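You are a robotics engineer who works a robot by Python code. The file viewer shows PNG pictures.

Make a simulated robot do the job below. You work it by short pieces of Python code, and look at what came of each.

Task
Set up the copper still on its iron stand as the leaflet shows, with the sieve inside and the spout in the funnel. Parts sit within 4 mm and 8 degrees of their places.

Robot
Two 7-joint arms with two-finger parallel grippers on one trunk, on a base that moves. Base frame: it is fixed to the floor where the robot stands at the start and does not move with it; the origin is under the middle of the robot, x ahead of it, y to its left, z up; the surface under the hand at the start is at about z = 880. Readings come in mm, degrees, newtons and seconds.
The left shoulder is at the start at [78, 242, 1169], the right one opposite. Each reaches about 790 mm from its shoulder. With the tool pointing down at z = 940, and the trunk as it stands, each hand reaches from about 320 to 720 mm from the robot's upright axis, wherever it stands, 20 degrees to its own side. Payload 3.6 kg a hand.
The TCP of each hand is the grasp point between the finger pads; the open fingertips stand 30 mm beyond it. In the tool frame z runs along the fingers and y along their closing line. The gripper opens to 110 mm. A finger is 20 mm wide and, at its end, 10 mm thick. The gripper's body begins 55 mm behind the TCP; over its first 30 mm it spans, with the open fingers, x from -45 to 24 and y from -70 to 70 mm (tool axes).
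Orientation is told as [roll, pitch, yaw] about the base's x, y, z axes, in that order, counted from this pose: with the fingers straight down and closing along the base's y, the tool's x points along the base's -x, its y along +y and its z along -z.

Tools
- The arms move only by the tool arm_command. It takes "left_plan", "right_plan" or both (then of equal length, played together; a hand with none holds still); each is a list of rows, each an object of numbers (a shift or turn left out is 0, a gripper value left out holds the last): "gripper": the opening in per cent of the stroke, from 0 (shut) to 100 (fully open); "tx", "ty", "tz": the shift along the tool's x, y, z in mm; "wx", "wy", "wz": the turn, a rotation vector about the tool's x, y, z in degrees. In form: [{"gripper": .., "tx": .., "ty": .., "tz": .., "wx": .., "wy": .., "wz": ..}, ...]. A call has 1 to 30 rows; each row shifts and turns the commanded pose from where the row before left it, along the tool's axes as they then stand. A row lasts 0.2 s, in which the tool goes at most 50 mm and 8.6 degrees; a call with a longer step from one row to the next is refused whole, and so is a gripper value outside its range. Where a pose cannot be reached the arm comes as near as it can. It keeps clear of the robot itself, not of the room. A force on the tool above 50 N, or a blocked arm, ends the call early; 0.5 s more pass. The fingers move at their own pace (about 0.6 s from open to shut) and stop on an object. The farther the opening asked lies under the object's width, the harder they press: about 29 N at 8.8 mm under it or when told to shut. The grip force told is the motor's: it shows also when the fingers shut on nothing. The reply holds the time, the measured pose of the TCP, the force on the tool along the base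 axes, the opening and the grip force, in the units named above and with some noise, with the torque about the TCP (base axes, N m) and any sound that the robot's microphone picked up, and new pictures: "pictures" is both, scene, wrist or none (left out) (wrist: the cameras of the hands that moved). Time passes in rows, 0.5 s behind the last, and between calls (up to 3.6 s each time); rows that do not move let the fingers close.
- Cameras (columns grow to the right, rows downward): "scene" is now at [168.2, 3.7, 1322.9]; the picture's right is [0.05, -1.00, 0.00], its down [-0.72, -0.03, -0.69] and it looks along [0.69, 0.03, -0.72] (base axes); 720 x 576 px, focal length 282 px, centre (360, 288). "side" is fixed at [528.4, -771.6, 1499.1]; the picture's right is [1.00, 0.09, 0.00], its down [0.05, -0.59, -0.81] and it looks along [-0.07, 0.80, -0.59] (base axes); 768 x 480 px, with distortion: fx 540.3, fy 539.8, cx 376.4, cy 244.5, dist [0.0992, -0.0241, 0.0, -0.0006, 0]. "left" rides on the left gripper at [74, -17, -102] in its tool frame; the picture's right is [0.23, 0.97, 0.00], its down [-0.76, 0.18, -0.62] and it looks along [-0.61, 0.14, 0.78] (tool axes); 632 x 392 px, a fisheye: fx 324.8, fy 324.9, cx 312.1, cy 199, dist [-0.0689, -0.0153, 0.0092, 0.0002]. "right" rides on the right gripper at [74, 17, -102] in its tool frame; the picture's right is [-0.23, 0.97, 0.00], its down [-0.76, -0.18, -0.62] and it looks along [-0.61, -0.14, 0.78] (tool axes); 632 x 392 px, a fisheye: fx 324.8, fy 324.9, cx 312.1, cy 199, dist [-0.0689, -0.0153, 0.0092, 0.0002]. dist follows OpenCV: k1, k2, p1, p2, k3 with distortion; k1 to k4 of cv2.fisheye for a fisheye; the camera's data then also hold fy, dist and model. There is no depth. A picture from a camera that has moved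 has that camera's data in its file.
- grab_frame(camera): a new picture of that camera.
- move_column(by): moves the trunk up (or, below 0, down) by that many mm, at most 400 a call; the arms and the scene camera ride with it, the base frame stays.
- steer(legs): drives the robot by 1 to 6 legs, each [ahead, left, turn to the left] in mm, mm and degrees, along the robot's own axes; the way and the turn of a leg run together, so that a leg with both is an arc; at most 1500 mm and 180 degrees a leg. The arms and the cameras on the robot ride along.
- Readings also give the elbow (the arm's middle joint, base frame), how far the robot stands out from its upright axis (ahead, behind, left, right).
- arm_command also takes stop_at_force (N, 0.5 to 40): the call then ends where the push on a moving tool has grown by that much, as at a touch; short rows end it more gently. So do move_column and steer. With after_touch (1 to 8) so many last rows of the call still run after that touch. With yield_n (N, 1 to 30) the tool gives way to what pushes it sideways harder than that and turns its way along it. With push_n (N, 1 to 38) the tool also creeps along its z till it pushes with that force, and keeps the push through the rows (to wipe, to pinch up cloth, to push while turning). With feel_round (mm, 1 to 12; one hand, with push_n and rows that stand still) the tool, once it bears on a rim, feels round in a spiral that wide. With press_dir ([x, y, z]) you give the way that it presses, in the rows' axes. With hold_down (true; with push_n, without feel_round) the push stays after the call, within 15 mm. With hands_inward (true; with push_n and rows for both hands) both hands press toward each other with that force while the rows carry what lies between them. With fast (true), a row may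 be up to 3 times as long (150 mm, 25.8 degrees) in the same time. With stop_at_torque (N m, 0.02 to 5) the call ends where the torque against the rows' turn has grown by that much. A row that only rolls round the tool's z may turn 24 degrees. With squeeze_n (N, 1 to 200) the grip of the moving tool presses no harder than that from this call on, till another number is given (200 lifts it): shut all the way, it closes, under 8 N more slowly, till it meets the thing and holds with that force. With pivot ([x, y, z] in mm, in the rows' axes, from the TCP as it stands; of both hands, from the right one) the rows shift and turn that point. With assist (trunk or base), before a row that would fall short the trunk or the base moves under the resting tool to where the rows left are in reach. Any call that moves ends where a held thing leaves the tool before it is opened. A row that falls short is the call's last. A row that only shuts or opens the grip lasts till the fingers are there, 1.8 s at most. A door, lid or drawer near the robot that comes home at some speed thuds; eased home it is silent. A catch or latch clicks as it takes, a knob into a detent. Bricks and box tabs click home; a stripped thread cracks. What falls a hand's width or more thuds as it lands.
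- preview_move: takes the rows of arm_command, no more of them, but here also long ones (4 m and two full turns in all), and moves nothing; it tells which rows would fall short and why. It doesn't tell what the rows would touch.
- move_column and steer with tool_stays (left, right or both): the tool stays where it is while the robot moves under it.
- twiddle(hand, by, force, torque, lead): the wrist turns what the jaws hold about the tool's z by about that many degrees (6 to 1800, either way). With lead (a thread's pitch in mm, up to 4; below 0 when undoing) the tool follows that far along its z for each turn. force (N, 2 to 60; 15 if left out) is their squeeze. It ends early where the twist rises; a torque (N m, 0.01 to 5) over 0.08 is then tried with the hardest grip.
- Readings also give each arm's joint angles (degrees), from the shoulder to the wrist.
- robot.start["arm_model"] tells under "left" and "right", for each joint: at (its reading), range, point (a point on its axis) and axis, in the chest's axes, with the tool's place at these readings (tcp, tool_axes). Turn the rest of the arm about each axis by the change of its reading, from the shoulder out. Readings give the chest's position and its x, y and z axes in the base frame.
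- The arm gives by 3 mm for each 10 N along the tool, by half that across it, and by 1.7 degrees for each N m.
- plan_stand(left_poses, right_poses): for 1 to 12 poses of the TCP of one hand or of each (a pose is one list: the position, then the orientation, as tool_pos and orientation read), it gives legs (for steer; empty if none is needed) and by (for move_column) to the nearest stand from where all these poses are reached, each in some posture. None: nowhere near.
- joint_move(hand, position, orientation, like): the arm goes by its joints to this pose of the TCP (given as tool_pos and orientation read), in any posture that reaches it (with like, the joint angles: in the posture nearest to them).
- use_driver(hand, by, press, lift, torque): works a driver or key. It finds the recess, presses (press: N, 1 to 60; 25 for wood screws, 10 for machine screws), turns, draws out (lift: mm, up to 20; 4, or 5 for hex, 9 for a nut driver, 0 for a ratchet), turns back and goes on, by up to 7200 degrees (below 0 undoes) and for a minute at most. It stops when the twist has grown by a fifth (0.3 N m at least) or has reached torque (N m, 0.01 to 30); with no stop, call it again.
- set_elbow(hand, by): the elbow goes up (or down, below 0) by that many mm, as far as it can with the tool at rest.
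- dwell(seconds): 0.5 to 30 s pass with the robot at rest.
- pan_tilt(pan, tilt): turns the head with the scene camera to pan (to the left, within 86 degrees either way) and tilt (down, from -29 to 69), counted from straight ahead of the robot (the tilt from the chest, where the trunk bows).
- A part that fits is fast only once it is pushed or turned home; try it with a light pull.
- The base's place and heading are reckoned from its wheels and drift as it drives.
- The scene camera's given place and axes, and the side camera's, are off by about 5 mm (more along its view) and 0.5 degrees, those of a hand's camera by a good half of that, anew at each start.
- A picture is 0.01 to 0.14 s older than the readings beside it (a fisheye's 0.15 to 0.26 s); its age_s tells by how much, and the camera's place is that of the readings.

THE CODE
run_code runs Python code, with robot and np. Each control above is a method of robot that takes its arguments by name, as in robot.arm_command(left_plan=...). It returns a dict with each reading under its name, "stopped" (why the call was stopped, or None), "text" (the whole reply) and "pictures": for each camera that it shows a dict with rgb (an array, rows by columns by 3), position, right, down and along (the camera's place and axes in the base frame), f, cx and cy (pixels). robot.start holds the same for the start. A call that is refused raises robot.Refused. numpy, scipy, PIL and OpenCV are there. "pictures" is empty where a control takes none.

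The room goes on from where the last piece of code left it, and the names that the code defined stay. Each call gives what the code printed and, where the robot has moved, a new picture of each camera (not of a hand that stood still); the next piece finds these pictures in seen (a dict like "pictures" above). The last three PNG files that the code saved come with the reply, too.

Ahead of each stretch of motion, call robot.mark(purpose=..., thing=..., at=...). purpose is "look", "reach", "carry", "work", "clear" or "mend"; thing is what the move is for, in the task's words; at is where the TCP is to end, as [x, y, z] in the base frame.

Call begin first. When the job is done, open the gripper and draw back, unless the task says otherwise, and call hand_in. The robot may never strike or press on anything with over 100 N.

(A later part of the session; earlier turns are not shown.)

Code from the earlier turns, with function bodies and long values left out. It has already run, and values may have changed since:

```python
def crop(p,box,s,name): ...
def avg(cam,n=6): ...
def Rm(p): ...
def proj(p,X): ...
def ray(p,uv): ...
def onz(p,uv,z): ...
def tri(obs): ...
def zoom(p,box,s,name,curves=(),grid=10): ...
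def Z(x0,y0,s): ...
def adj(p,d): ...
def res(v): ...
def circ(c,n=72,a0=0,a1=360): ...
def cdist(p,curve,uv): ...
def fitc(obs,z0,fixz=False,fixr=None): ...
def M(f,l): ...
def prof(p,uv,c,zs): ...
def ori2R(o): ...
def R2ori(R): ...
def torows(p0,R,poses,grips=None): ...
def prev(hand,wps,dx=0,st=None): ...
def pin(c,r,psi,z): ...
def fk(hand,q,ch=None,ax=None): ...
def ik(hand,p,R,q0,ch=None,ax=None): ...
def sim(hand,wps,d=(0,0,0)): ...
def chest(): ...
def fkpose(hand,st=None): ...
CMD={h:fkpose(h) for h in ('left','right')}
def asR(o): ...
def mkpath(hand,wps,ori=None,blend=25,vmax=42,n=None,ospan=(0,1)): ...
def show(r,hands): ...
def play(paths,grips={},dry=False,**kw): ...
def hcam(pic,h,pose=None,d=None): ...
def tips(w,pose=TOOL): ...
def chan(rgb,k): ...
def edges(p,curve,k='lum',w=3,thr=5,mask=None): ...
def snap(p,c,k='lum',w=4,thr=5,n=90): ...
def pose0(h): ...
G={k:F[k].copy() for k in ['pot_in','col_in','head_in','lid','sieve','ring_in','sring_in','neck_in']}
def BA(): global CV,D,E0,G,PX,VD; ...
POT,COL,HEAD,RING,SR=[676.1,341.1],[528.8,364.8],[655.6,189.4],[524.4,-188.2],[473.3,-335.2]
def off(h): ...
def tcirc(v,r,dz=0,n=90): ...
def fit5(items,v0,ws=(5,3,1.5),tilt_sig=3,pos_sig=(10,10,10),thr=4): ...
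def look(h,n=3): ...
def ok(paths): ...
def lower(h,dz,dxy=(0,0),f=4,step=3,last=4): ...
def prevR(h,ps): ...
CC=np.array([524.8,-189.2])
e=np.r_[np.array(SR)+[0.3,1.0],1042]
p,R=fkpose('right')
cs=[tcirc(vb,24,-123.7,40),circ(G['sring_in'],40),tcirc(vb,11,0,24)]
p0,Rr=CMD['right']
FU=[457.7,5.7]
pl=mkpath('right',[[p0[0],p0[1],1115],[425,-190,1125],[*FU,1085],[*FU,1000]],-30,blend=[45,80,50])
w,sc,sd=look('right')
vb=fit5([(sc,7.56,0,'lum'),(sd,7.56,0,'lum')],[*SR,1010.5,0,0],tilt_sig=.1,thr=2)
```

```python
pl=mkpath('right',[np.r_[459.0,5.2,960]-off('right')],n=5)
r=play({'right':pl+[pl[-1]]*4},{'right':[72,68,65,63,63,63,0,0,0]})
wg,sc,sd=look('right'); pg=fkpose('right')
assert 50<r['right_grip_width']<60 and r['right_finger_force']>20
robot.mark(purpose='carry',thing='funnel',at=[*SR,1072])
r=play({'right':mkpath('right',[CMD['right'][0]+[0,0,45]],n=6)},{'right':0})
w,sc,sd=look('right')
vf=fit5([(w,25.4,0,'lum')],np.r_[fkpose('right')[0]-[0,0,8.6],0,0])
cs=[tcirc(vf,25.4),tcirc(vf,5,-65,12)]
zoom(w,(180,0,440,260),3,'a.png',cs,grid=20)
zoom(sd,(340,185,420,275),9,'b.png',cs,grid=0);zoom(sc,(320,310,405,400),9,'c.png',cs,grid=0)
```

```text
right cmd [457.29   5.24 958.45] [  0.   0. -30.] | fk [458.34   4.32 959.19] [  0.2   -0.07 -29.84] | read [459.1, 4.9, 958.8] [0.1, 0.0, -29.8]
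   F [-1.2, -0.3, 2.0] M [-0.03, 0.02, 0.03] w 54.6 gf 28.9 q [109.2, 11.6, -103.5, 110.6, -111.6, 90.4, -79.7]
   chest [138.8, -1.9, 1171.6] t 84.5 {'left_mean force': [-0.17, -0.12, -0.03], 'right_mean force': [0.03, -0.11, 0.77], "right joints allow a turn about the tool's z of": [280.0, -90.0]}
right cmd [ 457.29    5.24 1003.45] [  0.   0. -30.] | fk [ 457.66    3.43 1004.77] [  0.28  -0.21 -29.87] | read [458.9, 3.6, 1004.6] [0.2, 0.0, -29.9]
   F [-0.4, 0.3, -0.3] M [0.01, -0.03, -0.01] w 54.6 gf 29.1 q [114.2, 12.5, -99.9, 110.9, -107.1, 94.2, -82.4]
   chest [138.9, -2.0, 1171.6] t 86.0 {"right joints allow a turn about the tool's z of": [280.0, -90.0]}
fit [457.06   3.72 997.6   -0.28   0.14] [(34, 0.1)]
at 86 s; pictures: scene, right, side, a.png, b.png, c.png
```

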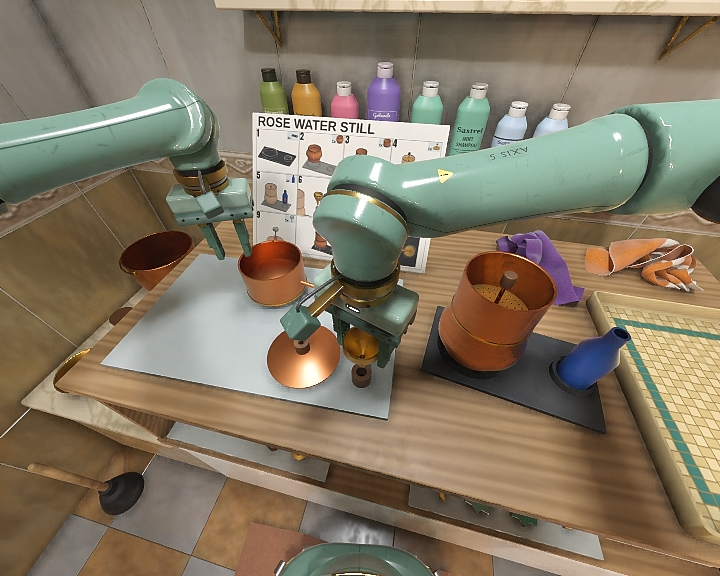

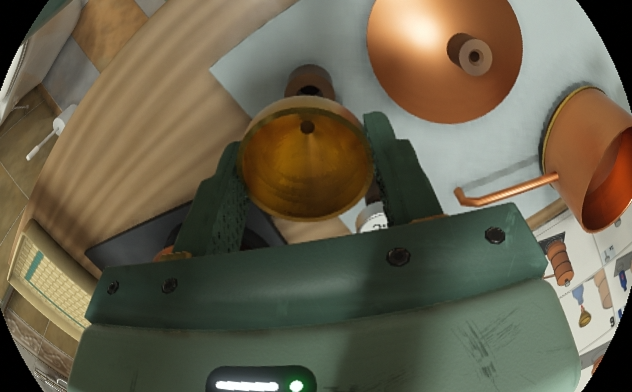

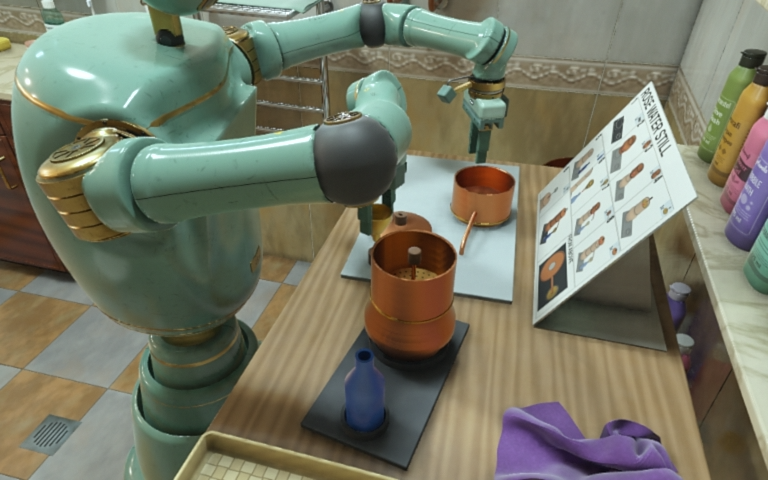

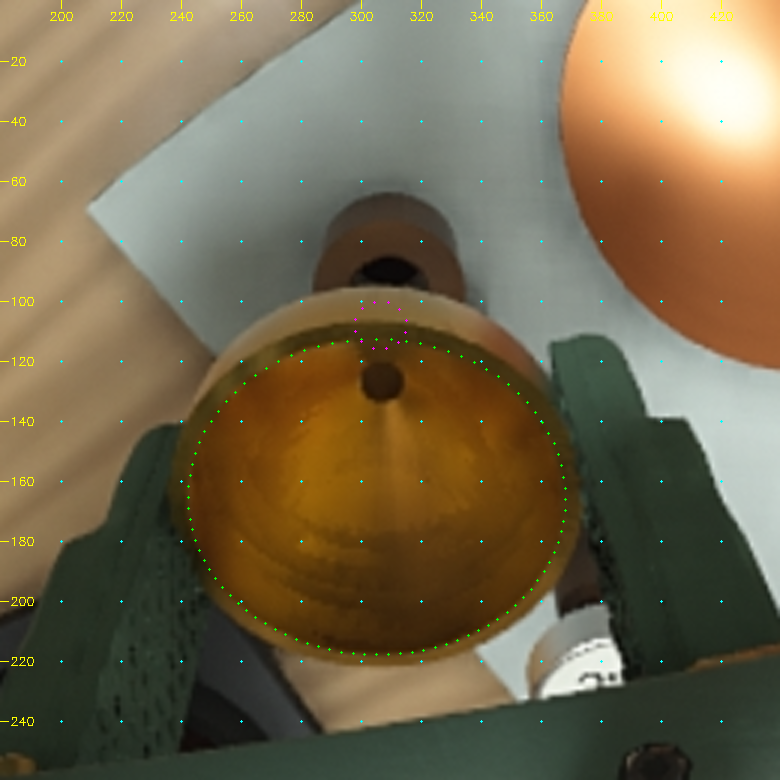

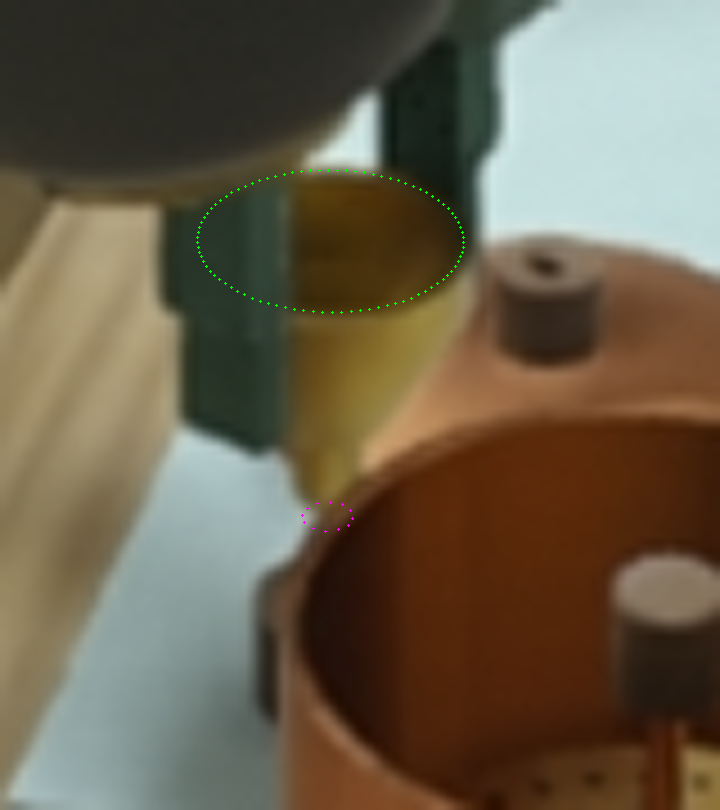

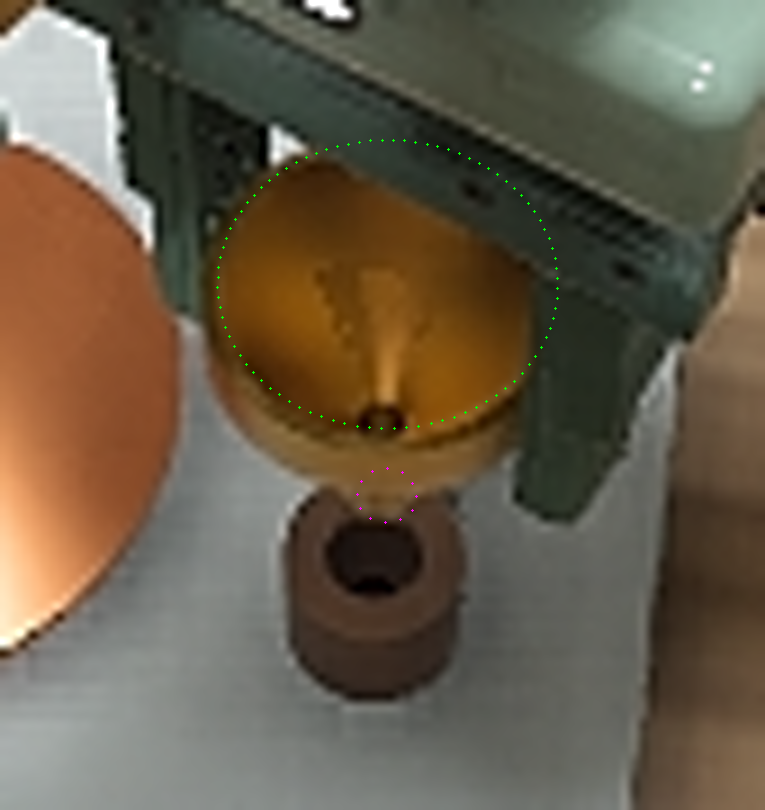

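```python
p0=CMD['right'][0]; BM=vb[:2].copy(); e=np.r_[BM+[1.8,1.0],1096]
pl=mkpath('right',[[p0[0],p0[1],1080],[405,-110,1130],[405,-250,1130],[e[0],e[1],1128],e],blend=[50,60,50,26],vmax=38)
print(min(np.linalg.norm(p[:2]-CC) for p,_ in pl))
ok({'right':pl}); r=play({'right':pl},{'right':0})
w,sc,sd=look('right')
vf=fit5([(w,25.4,0,'lum')],np.r_[fkpose('right')[0]-[0,0,7.5],0,0],thr=2)
cs=[tcirc(vf,25.4),tcirc(vf,5,-65,12),tcirc(vb,7.56,0,16)]
zoom(w,(180,0,440,260),3,'a.png',cs,grid=20)
zoom(sd,(325,285,400,375),11,'b.png',cs,grid=0);zoom(sc,(600,275,720,355),10,'c.png',cs,grid=0)
```

```text
120.1699715115232
right cmd [ 475.28 -335.22 1096.  ] [  0.   0. -30.] | fk [ 476.38 -335.56 1097.75] [  0.1   -0.08 -30.21] | read [477.8, -335.9, 1097.1] [-0.1, 0.1, -30.3]
   F [0.5, 0.3, 0.7] M [-0.02, -0.04, 0.01] w 54.6 gf 29.0 q [135.0, 70.8, -108.0, 119.4, -114.1, 121.6, -143.6]
   chest [138.9, -2.2, 1171.5] t 89.7 {"right joints allow a turn about the tool's z of": [340.0, -30.0]}
fit [ 475.57 -335.45 1090.89    0.73    0.05] [(57, 0.1)]
at 90 s; pictures: scene, right, side, a.png, b.png, c.png
```

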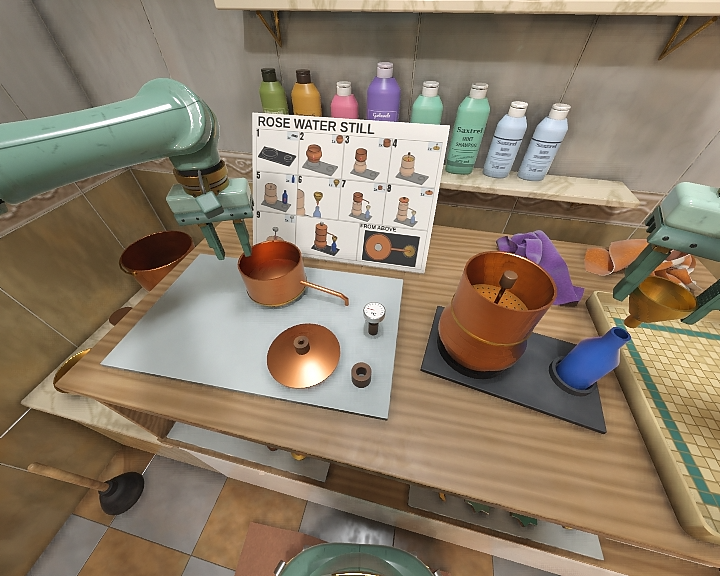

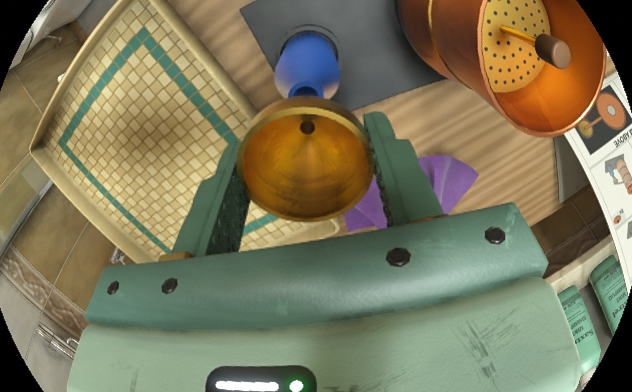

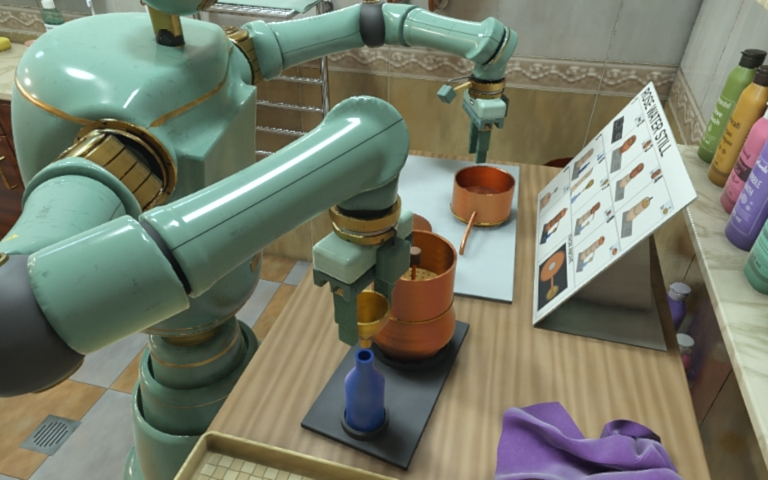

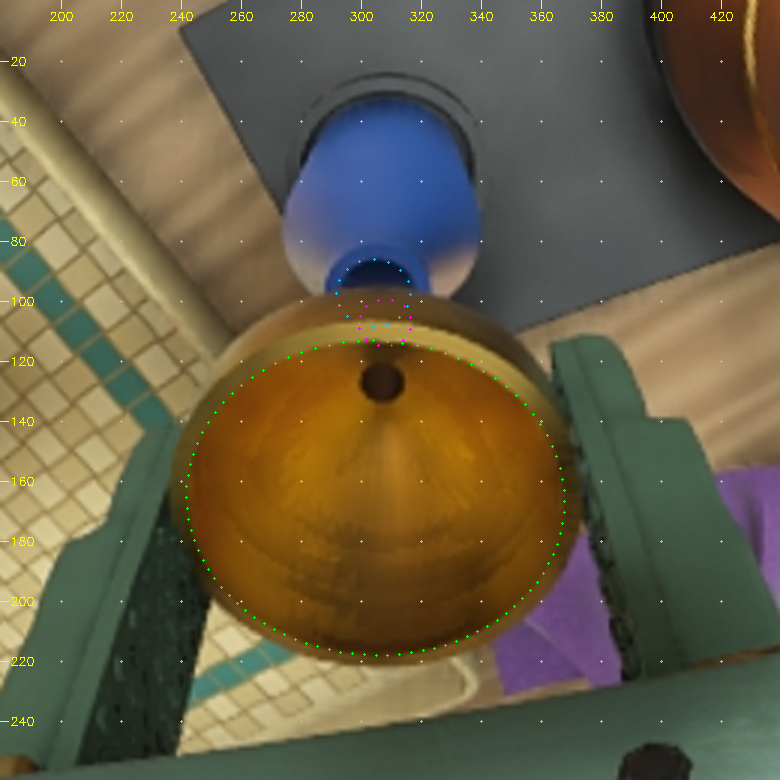

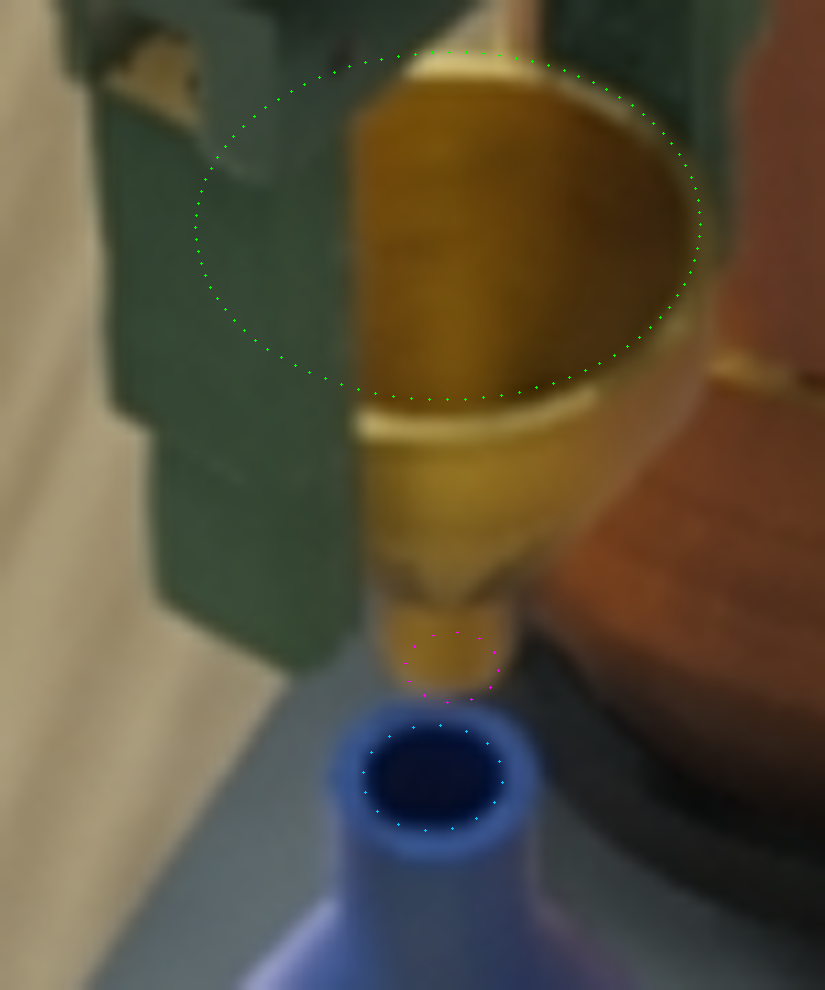

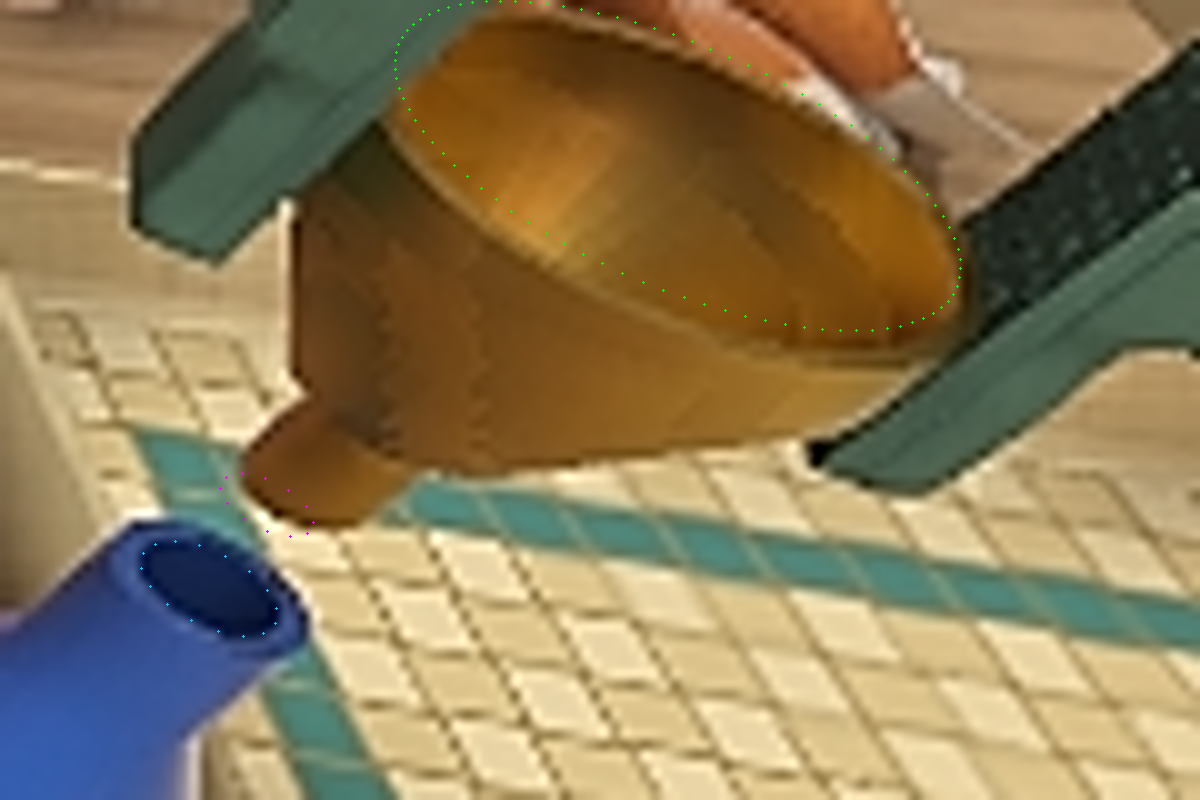

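```python
e1,e2=Z(325,285,11),Z(600,275,10)
print(fitc([(sd,M(e1,[(380,650),(512,650),(445,698),(398,682),(495,681)])),(sc,M(e2,[(237,475),(260,508),(320,529),(362,520),(243,452)]))],1030))
print(fitc([(sd,M(e1,[(460,80),(692,220),(450,413),(600,112),(580,385)])),(sc,M(e2,[(405,130),(520,22),(700,75),(925,215),(800,345),(600,280)]))],1089))
print(fit5([(sc,7.56,0,'lum'),(sd,7.56,0,'lum')],vb,tilt_sig=.1,thr=2))
e3=Z(180,0,3)
print(fitc([(w,M(e3,[(340,285),(352,268),(378,259),(403,267),(415,285)]))],1010.5,fixz=True,fixr=7.7))
for dz in (40,44,48,52): print(dz,onz(w,e3(382,382),1090.5-dz))
```

```text
(array([ 475.09, -335.84, 1029.74,    6.87]), np.float64(0.15246742079507303))
(array([ 475.08, -336.04, 1088.6 ,   25.01]), np.float64(0.37066232717372966))
fit [ 473.49 -336.11 1010.4     0.     -0.  ] [(59, 0.1), (90, 0.0)]
[ 473.49 -336.11 1010.4     0.     -0.  ]
(array([ 474.11, -335.57, 1010.5 ,    7.7 ]), np.float64(0.16974116742741066))
40 [[ 475.98 -335.25 1050.5 ]]
44 [[ 477.35 -336.67 1046.5 ]]
48 [[ 478.71 -338.08 1042.5 ]]
52 [[ 480.07 -339.49 1038.5 ]]
at 90 s; pictures: none, as the robot has not moved
```

```python
r=play({'right':mkpath('right',[CMD['right'][0]+[-1.5,-0.25,-14]],n=3)})
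w,sc,sd=look('right')
cs=[tcirc(vb,7.56,0,16),tcirc(vb,25,64,40),tcirc(vb,6.7,5,16)]
zoom(sd,(325,285,400,375),11,'b.png',cs,grid=0);zoom(sc,(600,275,720,355),10,'c.png',cs,grid=0)
```

```text
right cmd [ 473.78 -335.47 1082.  ] [  0.   0. -30.] | fk [ 475.5  -336.34 1083.1 ] [  0.08  -0.03 -30.31] | read [476.0, -336.4, 1081.9] [-0.1, 0.1, -30.3]
   F [0.0, 0.3, -1.4] M [-0.02, 0.0, -0.01] w 54.6 gf 29.4 q [133.0, 71.7, -108.2, 120.6, -114.6, 119.4, -142.1]
   chest [138.9, -2.2, 1171.5] t 90.6 {"right joints allow a turn about the tool's z of": [320.0, -30.0]}
at 91 s; pictures: scene, right, side, b.png, c.png
```

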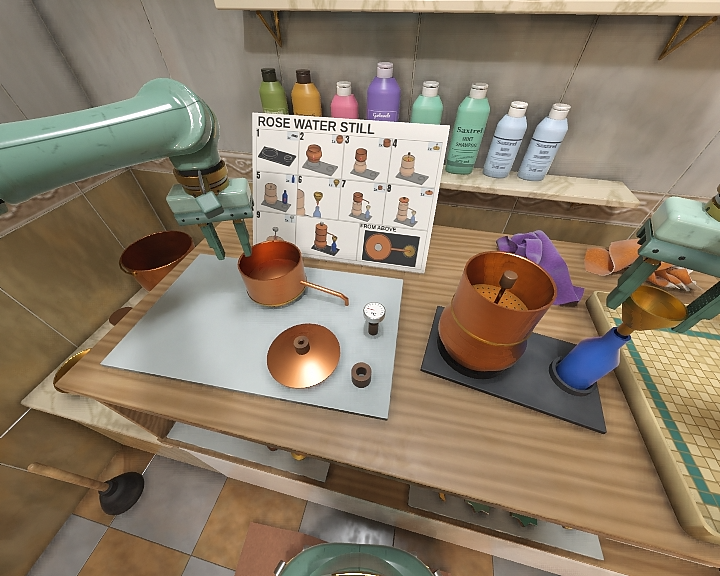

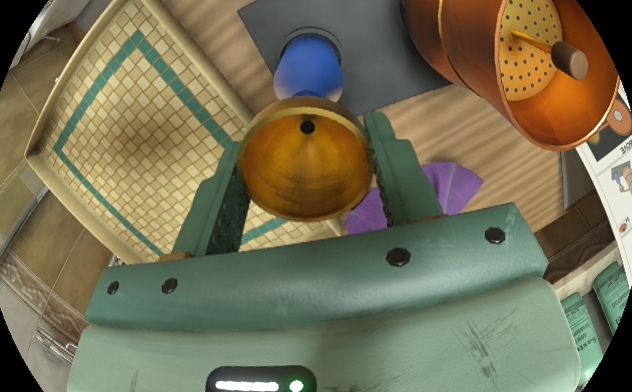

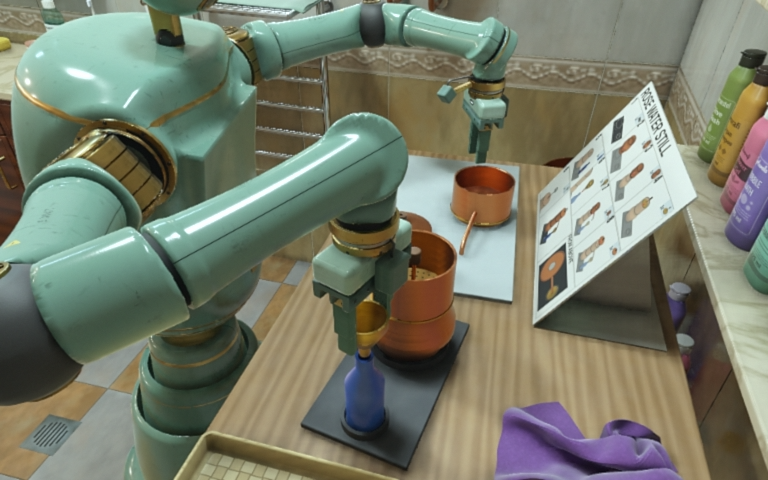

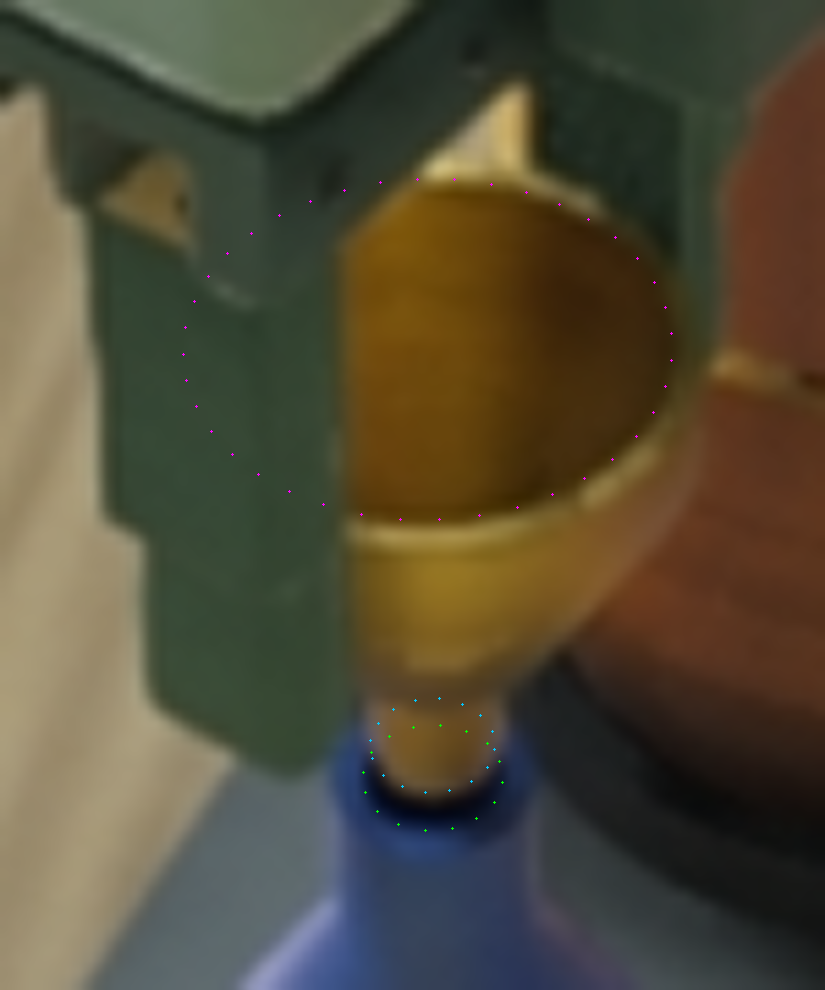

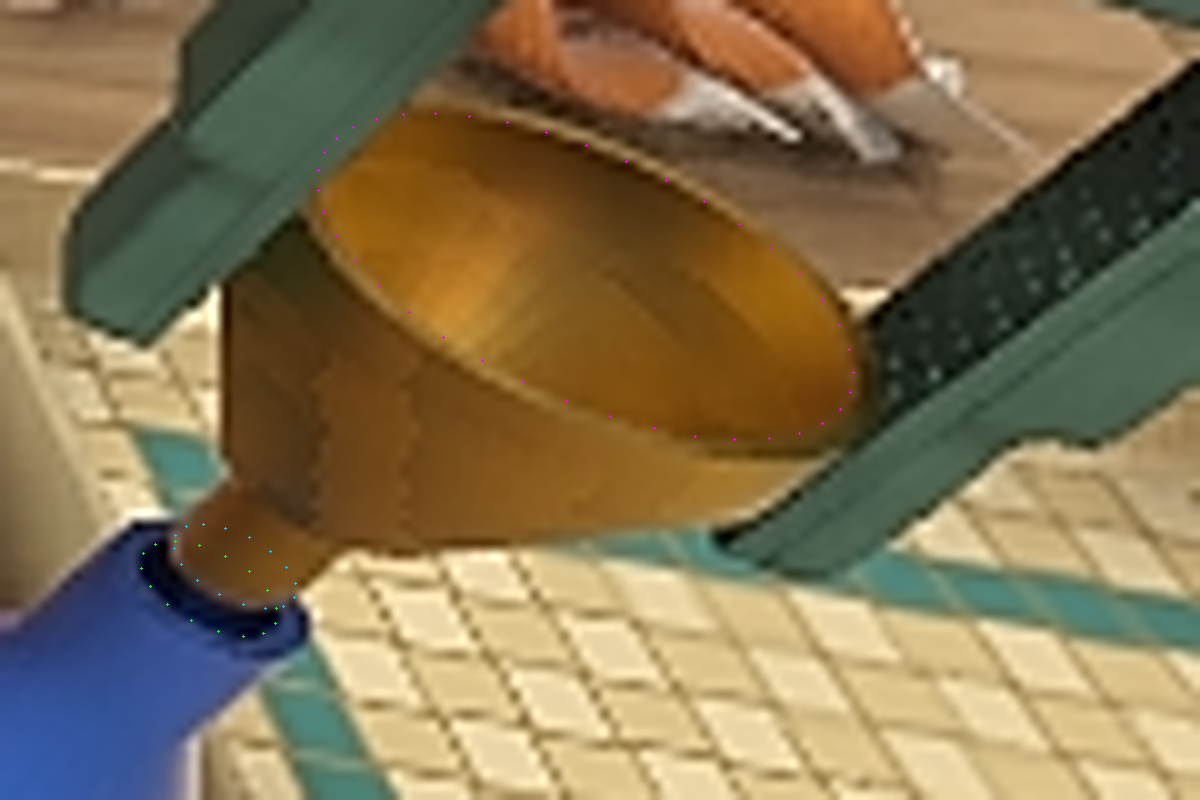

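```python
r=lower('right',20,(-0.2,0.2),f=2.5,step=2,last=4)
w,sc,sd=look('right')
zf=fkpose('right')[0][2]-1083.1+64
cs=[tcirc(vb,7.56,0,16),tcirc(vb,25,zf,40)]; print(zf)
zoom(sd,(325,285,400,375),9,'b.png',cs,grid=0);zoom(sc,(600,275,720,355),8,'c.png',cs,grid=0)
```

```text
right cmd [ 473.58 -335.27 1062.  ] [  0.   0. -30.] | fk [ 474.27 -336.1  1063.55] [  0.05  -0.   -30.17] | read [474.8, -335.1, 1063.4] [-0.1, 0.0, -30.3]
   F [-0.4, 0.8, -0.9] M [0.0, -0.04, 0.0] w 54.6 gf 28.5 q [130.4, 72.6, -108.7, 122.1, -115.2, 116.2, -140.1]
   chest [138.9, -2.1, 1171.6] t 93.4 {'left_mean force': [-0.02, 0.19, -0.06], 'right_mean force': [-0.12, -0.37, -0.39], "right joints allow a turn about the tool's z of": [320.0, -30.0]}
44.44961421191874
at 93 s; pictures: scene, right, side, b.png, c.png
```

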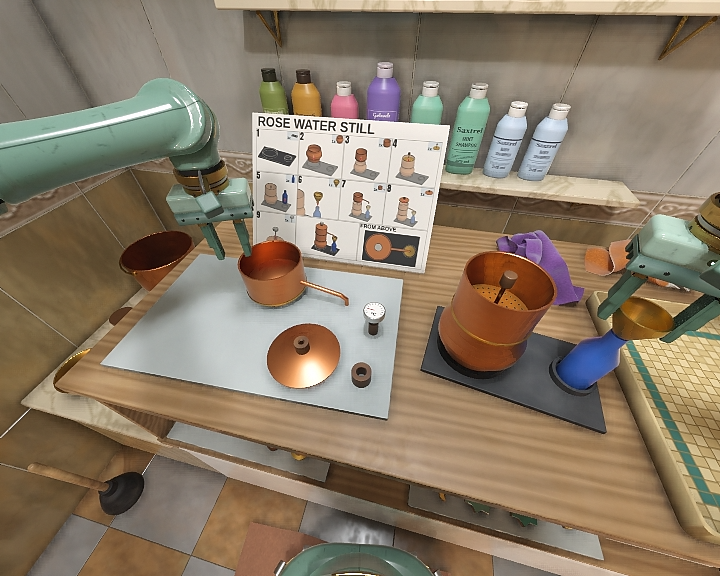

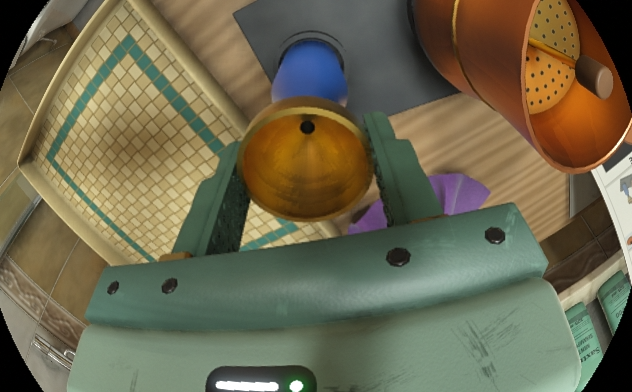

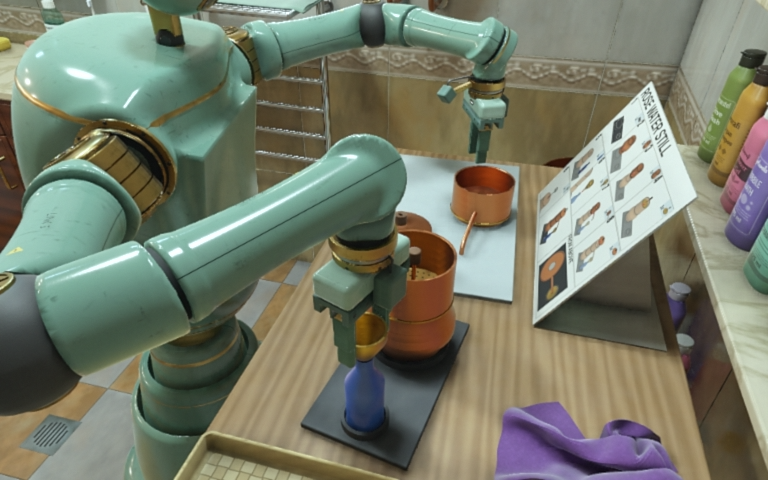

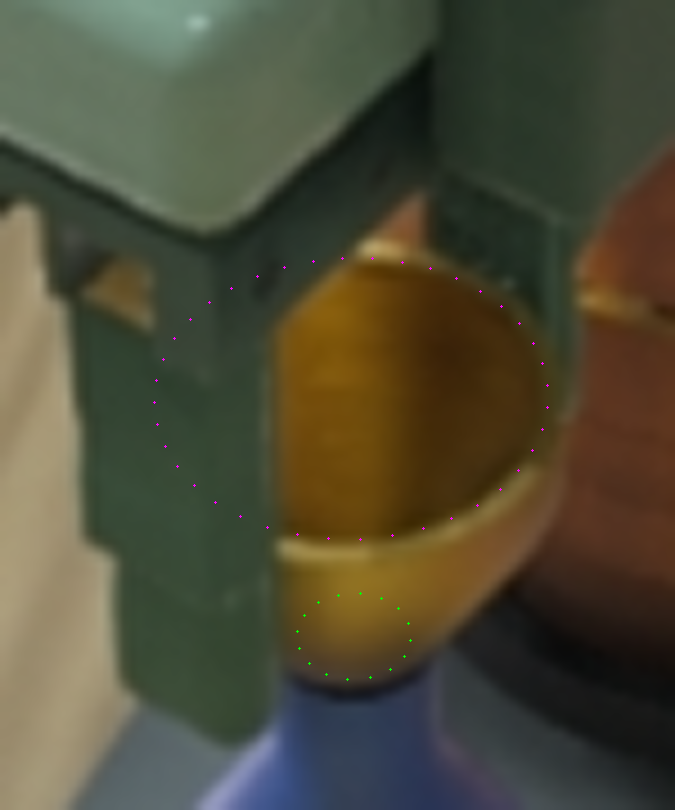

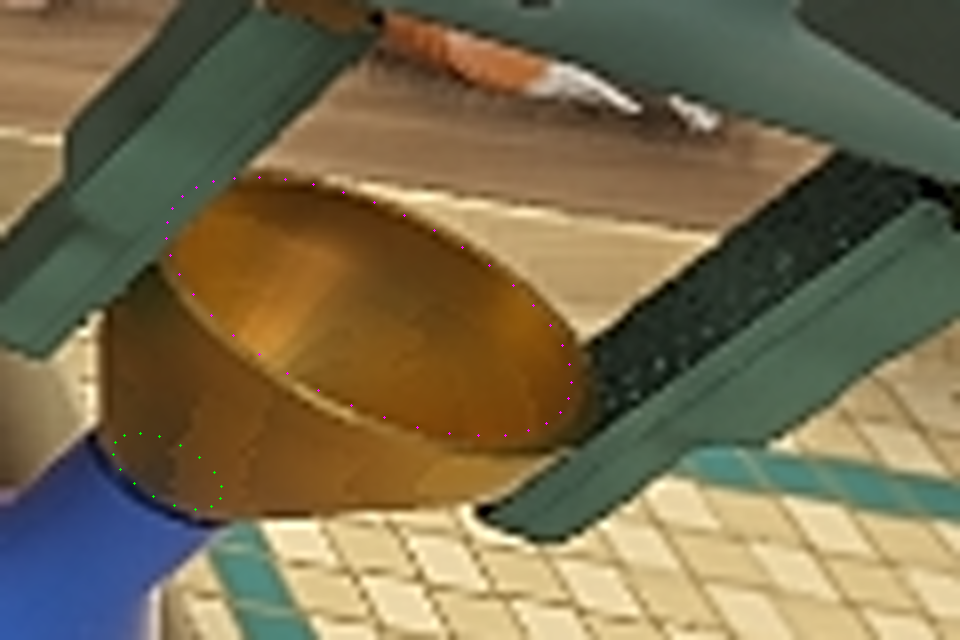

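```python
r=lower('right',3,(0,0),f=2.5,last=3)
```

```text
right cmd [ 473.58 -335.27 1059.  ] [  0.   0. -30.] | fk [ 474.43 -336.92 1059.98] [  0.03   0.02 -30.33] | read [475.0, -335.7, 1059.5] [-0.1, 0.0, -30.3]
   F [0.1, 0.8, -0.3] M [0.02, 0.0, -0.03] w 54.6 gf 28.9 q [129.9, 72.8, -108.8, 122.2, -115.4, 115.7, -139.8]
   chest [138.9, -2.2, 1171.6] t 94.6 {'left_mean force': [0.09, 0.05, 0.23], 'right_mean force': [0.46, 0.11, -0.47], "right joints allow a turn about the tool's z of": [320.0, -30.0]}
at 95 s; pictures: scene, right, side
```

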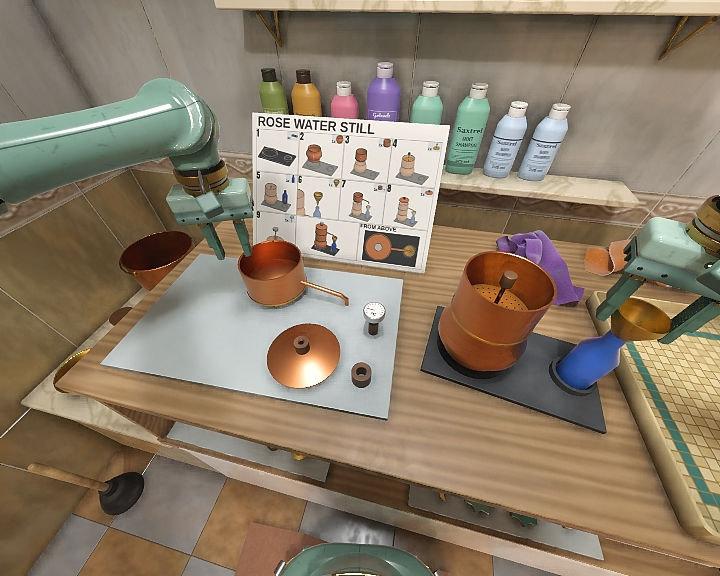

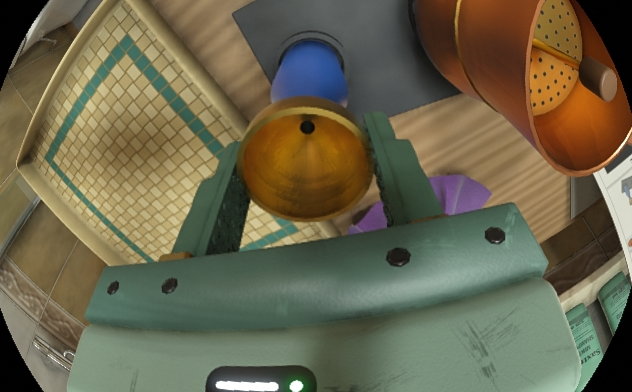

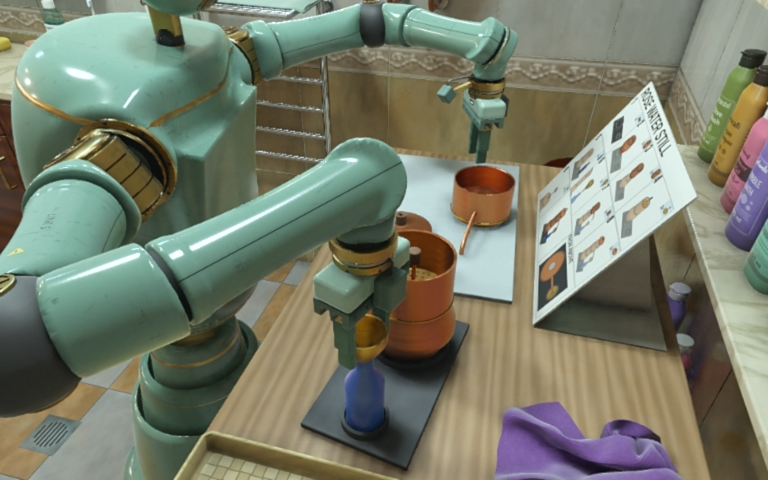

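```python
r=lower('right',3,(0,0.4),f=2.5,last=3)
w,sc,sd=look('right')
zf=fkpose('right')[0][2]-1083.1+64
cs=[tcirc(vb,7.56,0,16),tcirc(vb,25,zf,40)]; print(zf)
zoom(sd,(325,295,400,385),9,'b.png',cs,grid=0);zoom(sc,(580,275,700,365),8,'c.png',cs,grid=0)
```

```text
STOPPED stopped in row 3 (right hand): the force on the tool changed by as much as was asked; the commanded pose now lies on the row's line, as far along as the tool got
right cmd [ 474.85 -336.72 1059.35] [  0.12  -0.01 -30.31] | fk [ 474.85 -336.72 1059.35] [  0.12  -0.01 -30.31] | read [475.0, -335.6, 1058.7] [-0.1, 0.0, -30.3]
   F [0.1, -0.6, 1.0] M [-0.06, 0.0, 0.0] w 54.6 gf 28.8 q [129.7, 72.8, -108.7, 122.2, -115.4, 115.5, -139.7]
   chest [138.7, -2.0, 1171.6] t 95.7 {"right joints allow a turn about the tool's z of": [320.0, -30.0], 'stopped in row 3 (right hand)': "the force on the tool changed by as much as was asked; the commanded pose now lies on the row's line, as far along as the tool got"}
40.245654242243745
at 96 s; pictures: scene, side, b.png, c.png
```

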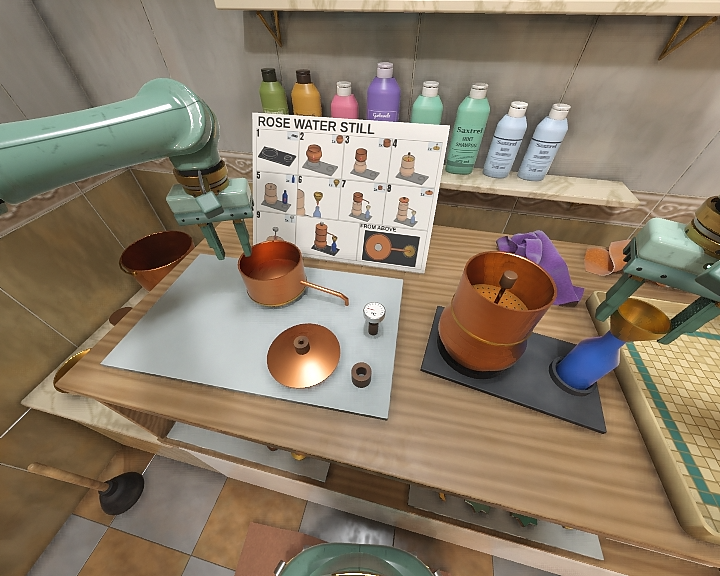

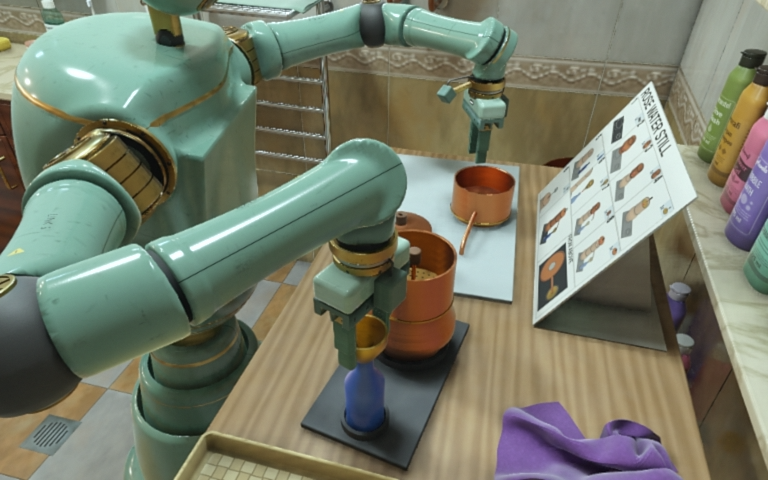

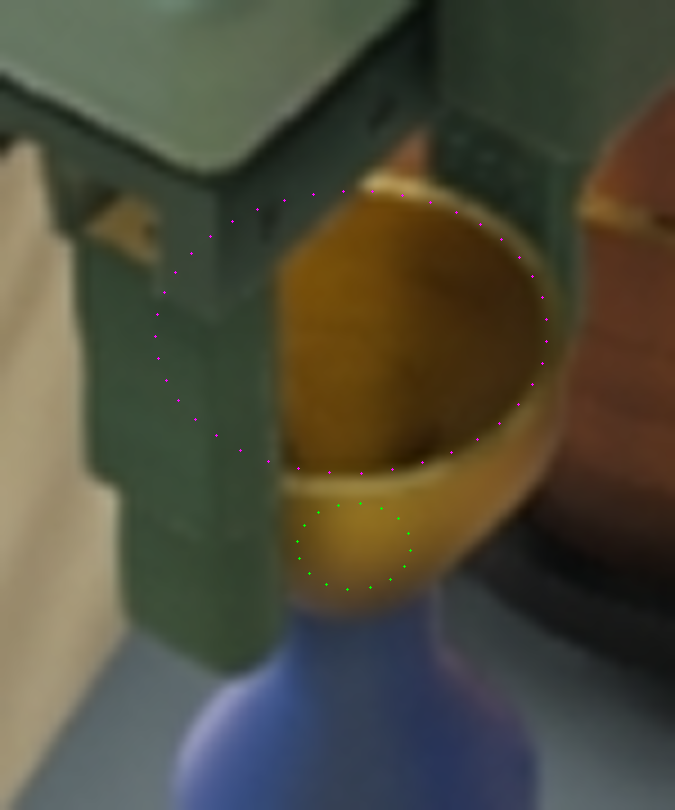

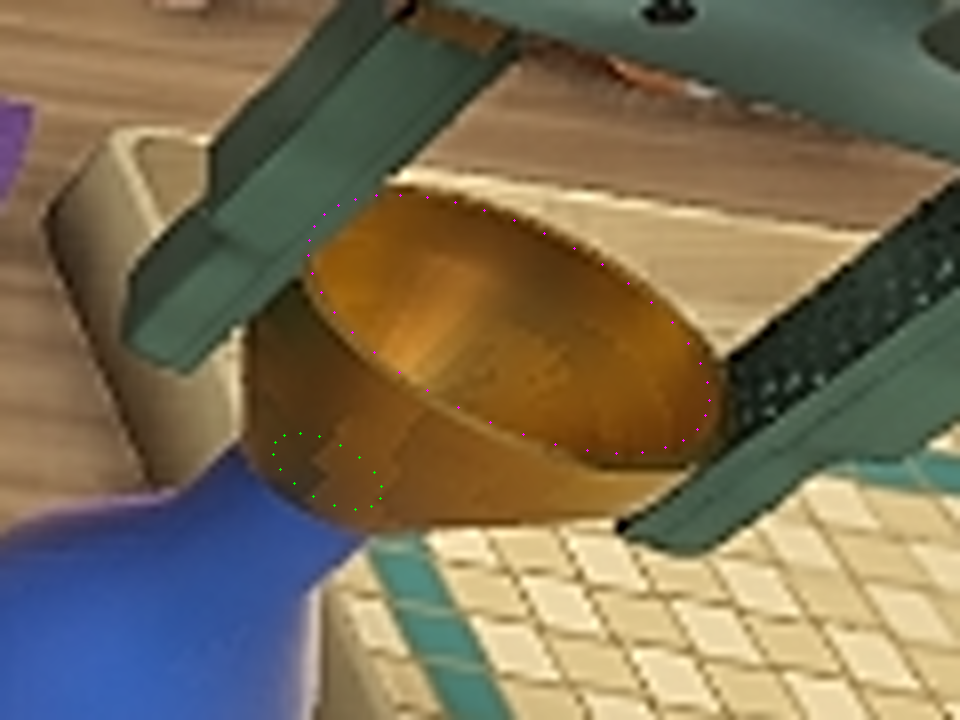

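```python
p0,Rr=CMD['right']
pr=mkpath('right',[[p0[0],p0[1],1135],[410,-412,1140]],-55,blend=30,ospan=(.35,1),n=9)
ok({'right':pr})
robot.mark(purpose='clear',thing='funnel',at=[410,-412,1140])
r=play({'right':[(p0,Rr)]},{'right':70})
r=play({'right':pr},{'right':[70]*6+[45]*3})
HEAD=[656.7,189.8]
g=np.array(pin(HEAD,58.3,15,959)[:3])
robot.mark(purpose='reach',thing='still head with the spout',at=g.tolist())
pl=mkpath('left',[g+[0,0,.5]],15,n=7)
r=play({'left':pl+[pl[-1]]*4},{'left':[30,27,24,20,20,20,20,20,0,0,0]})
wg,sc,sd=look('left')
vf=fit5([(sc,25,0,'lum'),(sd,25,0,'lum')],[*BM,1050.6,0,0],thr=3)
assert 1<r['left_grip_width']<8 and r['left_finger_force']>20 and not r['stopped']
robot.mark(purpose='carry',thing='still head with the spout',at=pin(CC,58.3,12,1115)[:3])
pl=mkpath('left',[CMD['left'][0]+[0,0,14]],n=4)
r=play({'left':pl+[pl[-1]]*2},{'left':0})
w,sc,sd=look('left')
v=fit5([(sc,57.1,0,'lum'),(sd,57.1,0,'lum')],[*HEAD,980,0,0])
zoom(wg,(40,0,400,280),3,'a.png',[],grid=20)
zoom(w,(40,0,400,280),3,'b.png',[tcirc(v,57.1),tcirc(v,60)],grid=20)
```

```text
right cmd [ 474.85 -336.72 1059.35] [  0.12  -0.01 -30.31] | fk [ 474.55 -335.47 1059.38] [  0.02   0.04 -30.24] | read [476.2, -335.2, 1059.4] [-0.1, 0.1, -30.3]
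   F [0.9, -0.6, -0.1] M [0.01, 0.01, -0.02] w 77.5 gf 0.0 q [129.7, 72.6, -108.7, 122.3, -115.3, 115.5, -139.5]
   chest [138.8, -2.1, 1171.6] t 96.2 {'left_mean force': [-0.1, -0.19, -0.12], 'right_mean force': [-0.05, 0.16, 0.26], "right joints allow a turn about the tool's z of": [320.0, -30.0]}
right cmd [ 410. -412. 1140.] [ -0.   0. -55.] | fk [ 410.5  -410.01 1140.71] [  0.01  -0.12 -54.49] | read [411.9, -410.1, 1140.3] [-0.2, -0.1, -54.6]
   F [0.5, 0.2, 0.6] M [-0.03, 0.01, 0.0] w 49.3 gf 0.0 q [150.5, 86.1, -109.6, 121.6, -133.9, 153.0, -150.5]
   chest [138.8, -2.1, 1171.6] t 98.5 {"right joints allow a turn about the tool's z of": [320.0, -20.0]}
left cmd [641.61 246.11 959.5 ] [ 0.  0. 15.] | fk [642.57 246.56 961.96] [-0.16  0.04 14.77] | read [641.8, 246.1, 960.7] [-0.1, 0.1, 14.7]
   F [-2.0, 0.0, 6.2] M [0.21, -0.06, -0.06] w 3.2 gf 29.3 q [99.5, 40.7, -93.6, 83.7, 123.6, -104.6, 90.7]
   chest [135.5, -0.6, 1172.2] t 101.1 {'left_mean force': [-0.62, 0.86, 7.0], 'right_mean force': [-0.01, -0.1, -0.02], "left joints allow a turn about the tool's z of": [290.0, -100.0]}
fit [ 473.14 -337.4  1051.17    0.04   -0.71] [(61, 0.47), (90, 0.1)]
left cmd [641.61 246.11 973.5 ] [ 0.  0. 15.] | fk [641.18 246.3  974.34] [ 0.08  0.01 14.76] | read [642.4, 247.0, 972.7] [0.1, 0.1, 14.9]
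   F [-0.4, 0.1, -4.1] M [0.29, 0.06, 0.01] w 3.2 gf 28.3 q [101.1, 40.8, -93.8, 84.2, 125.3, -106.2, 91.8]
   chest [138.1, 0.5, 1171.5] t 102.4 {'left_mean force': [-0.18, -0.14, -4.27], 'right_mean force': [0.1, -0.35, 0.05], "left joints allow a turn about the tool's z of": [290.0, -100.0]}
fit [656.15 189.31 980.91   0.88  -0.62] [(51, 0.3), (81, 0.17)]
at 102 s; pictures: scene, right, left, side, a.png, b.png
```

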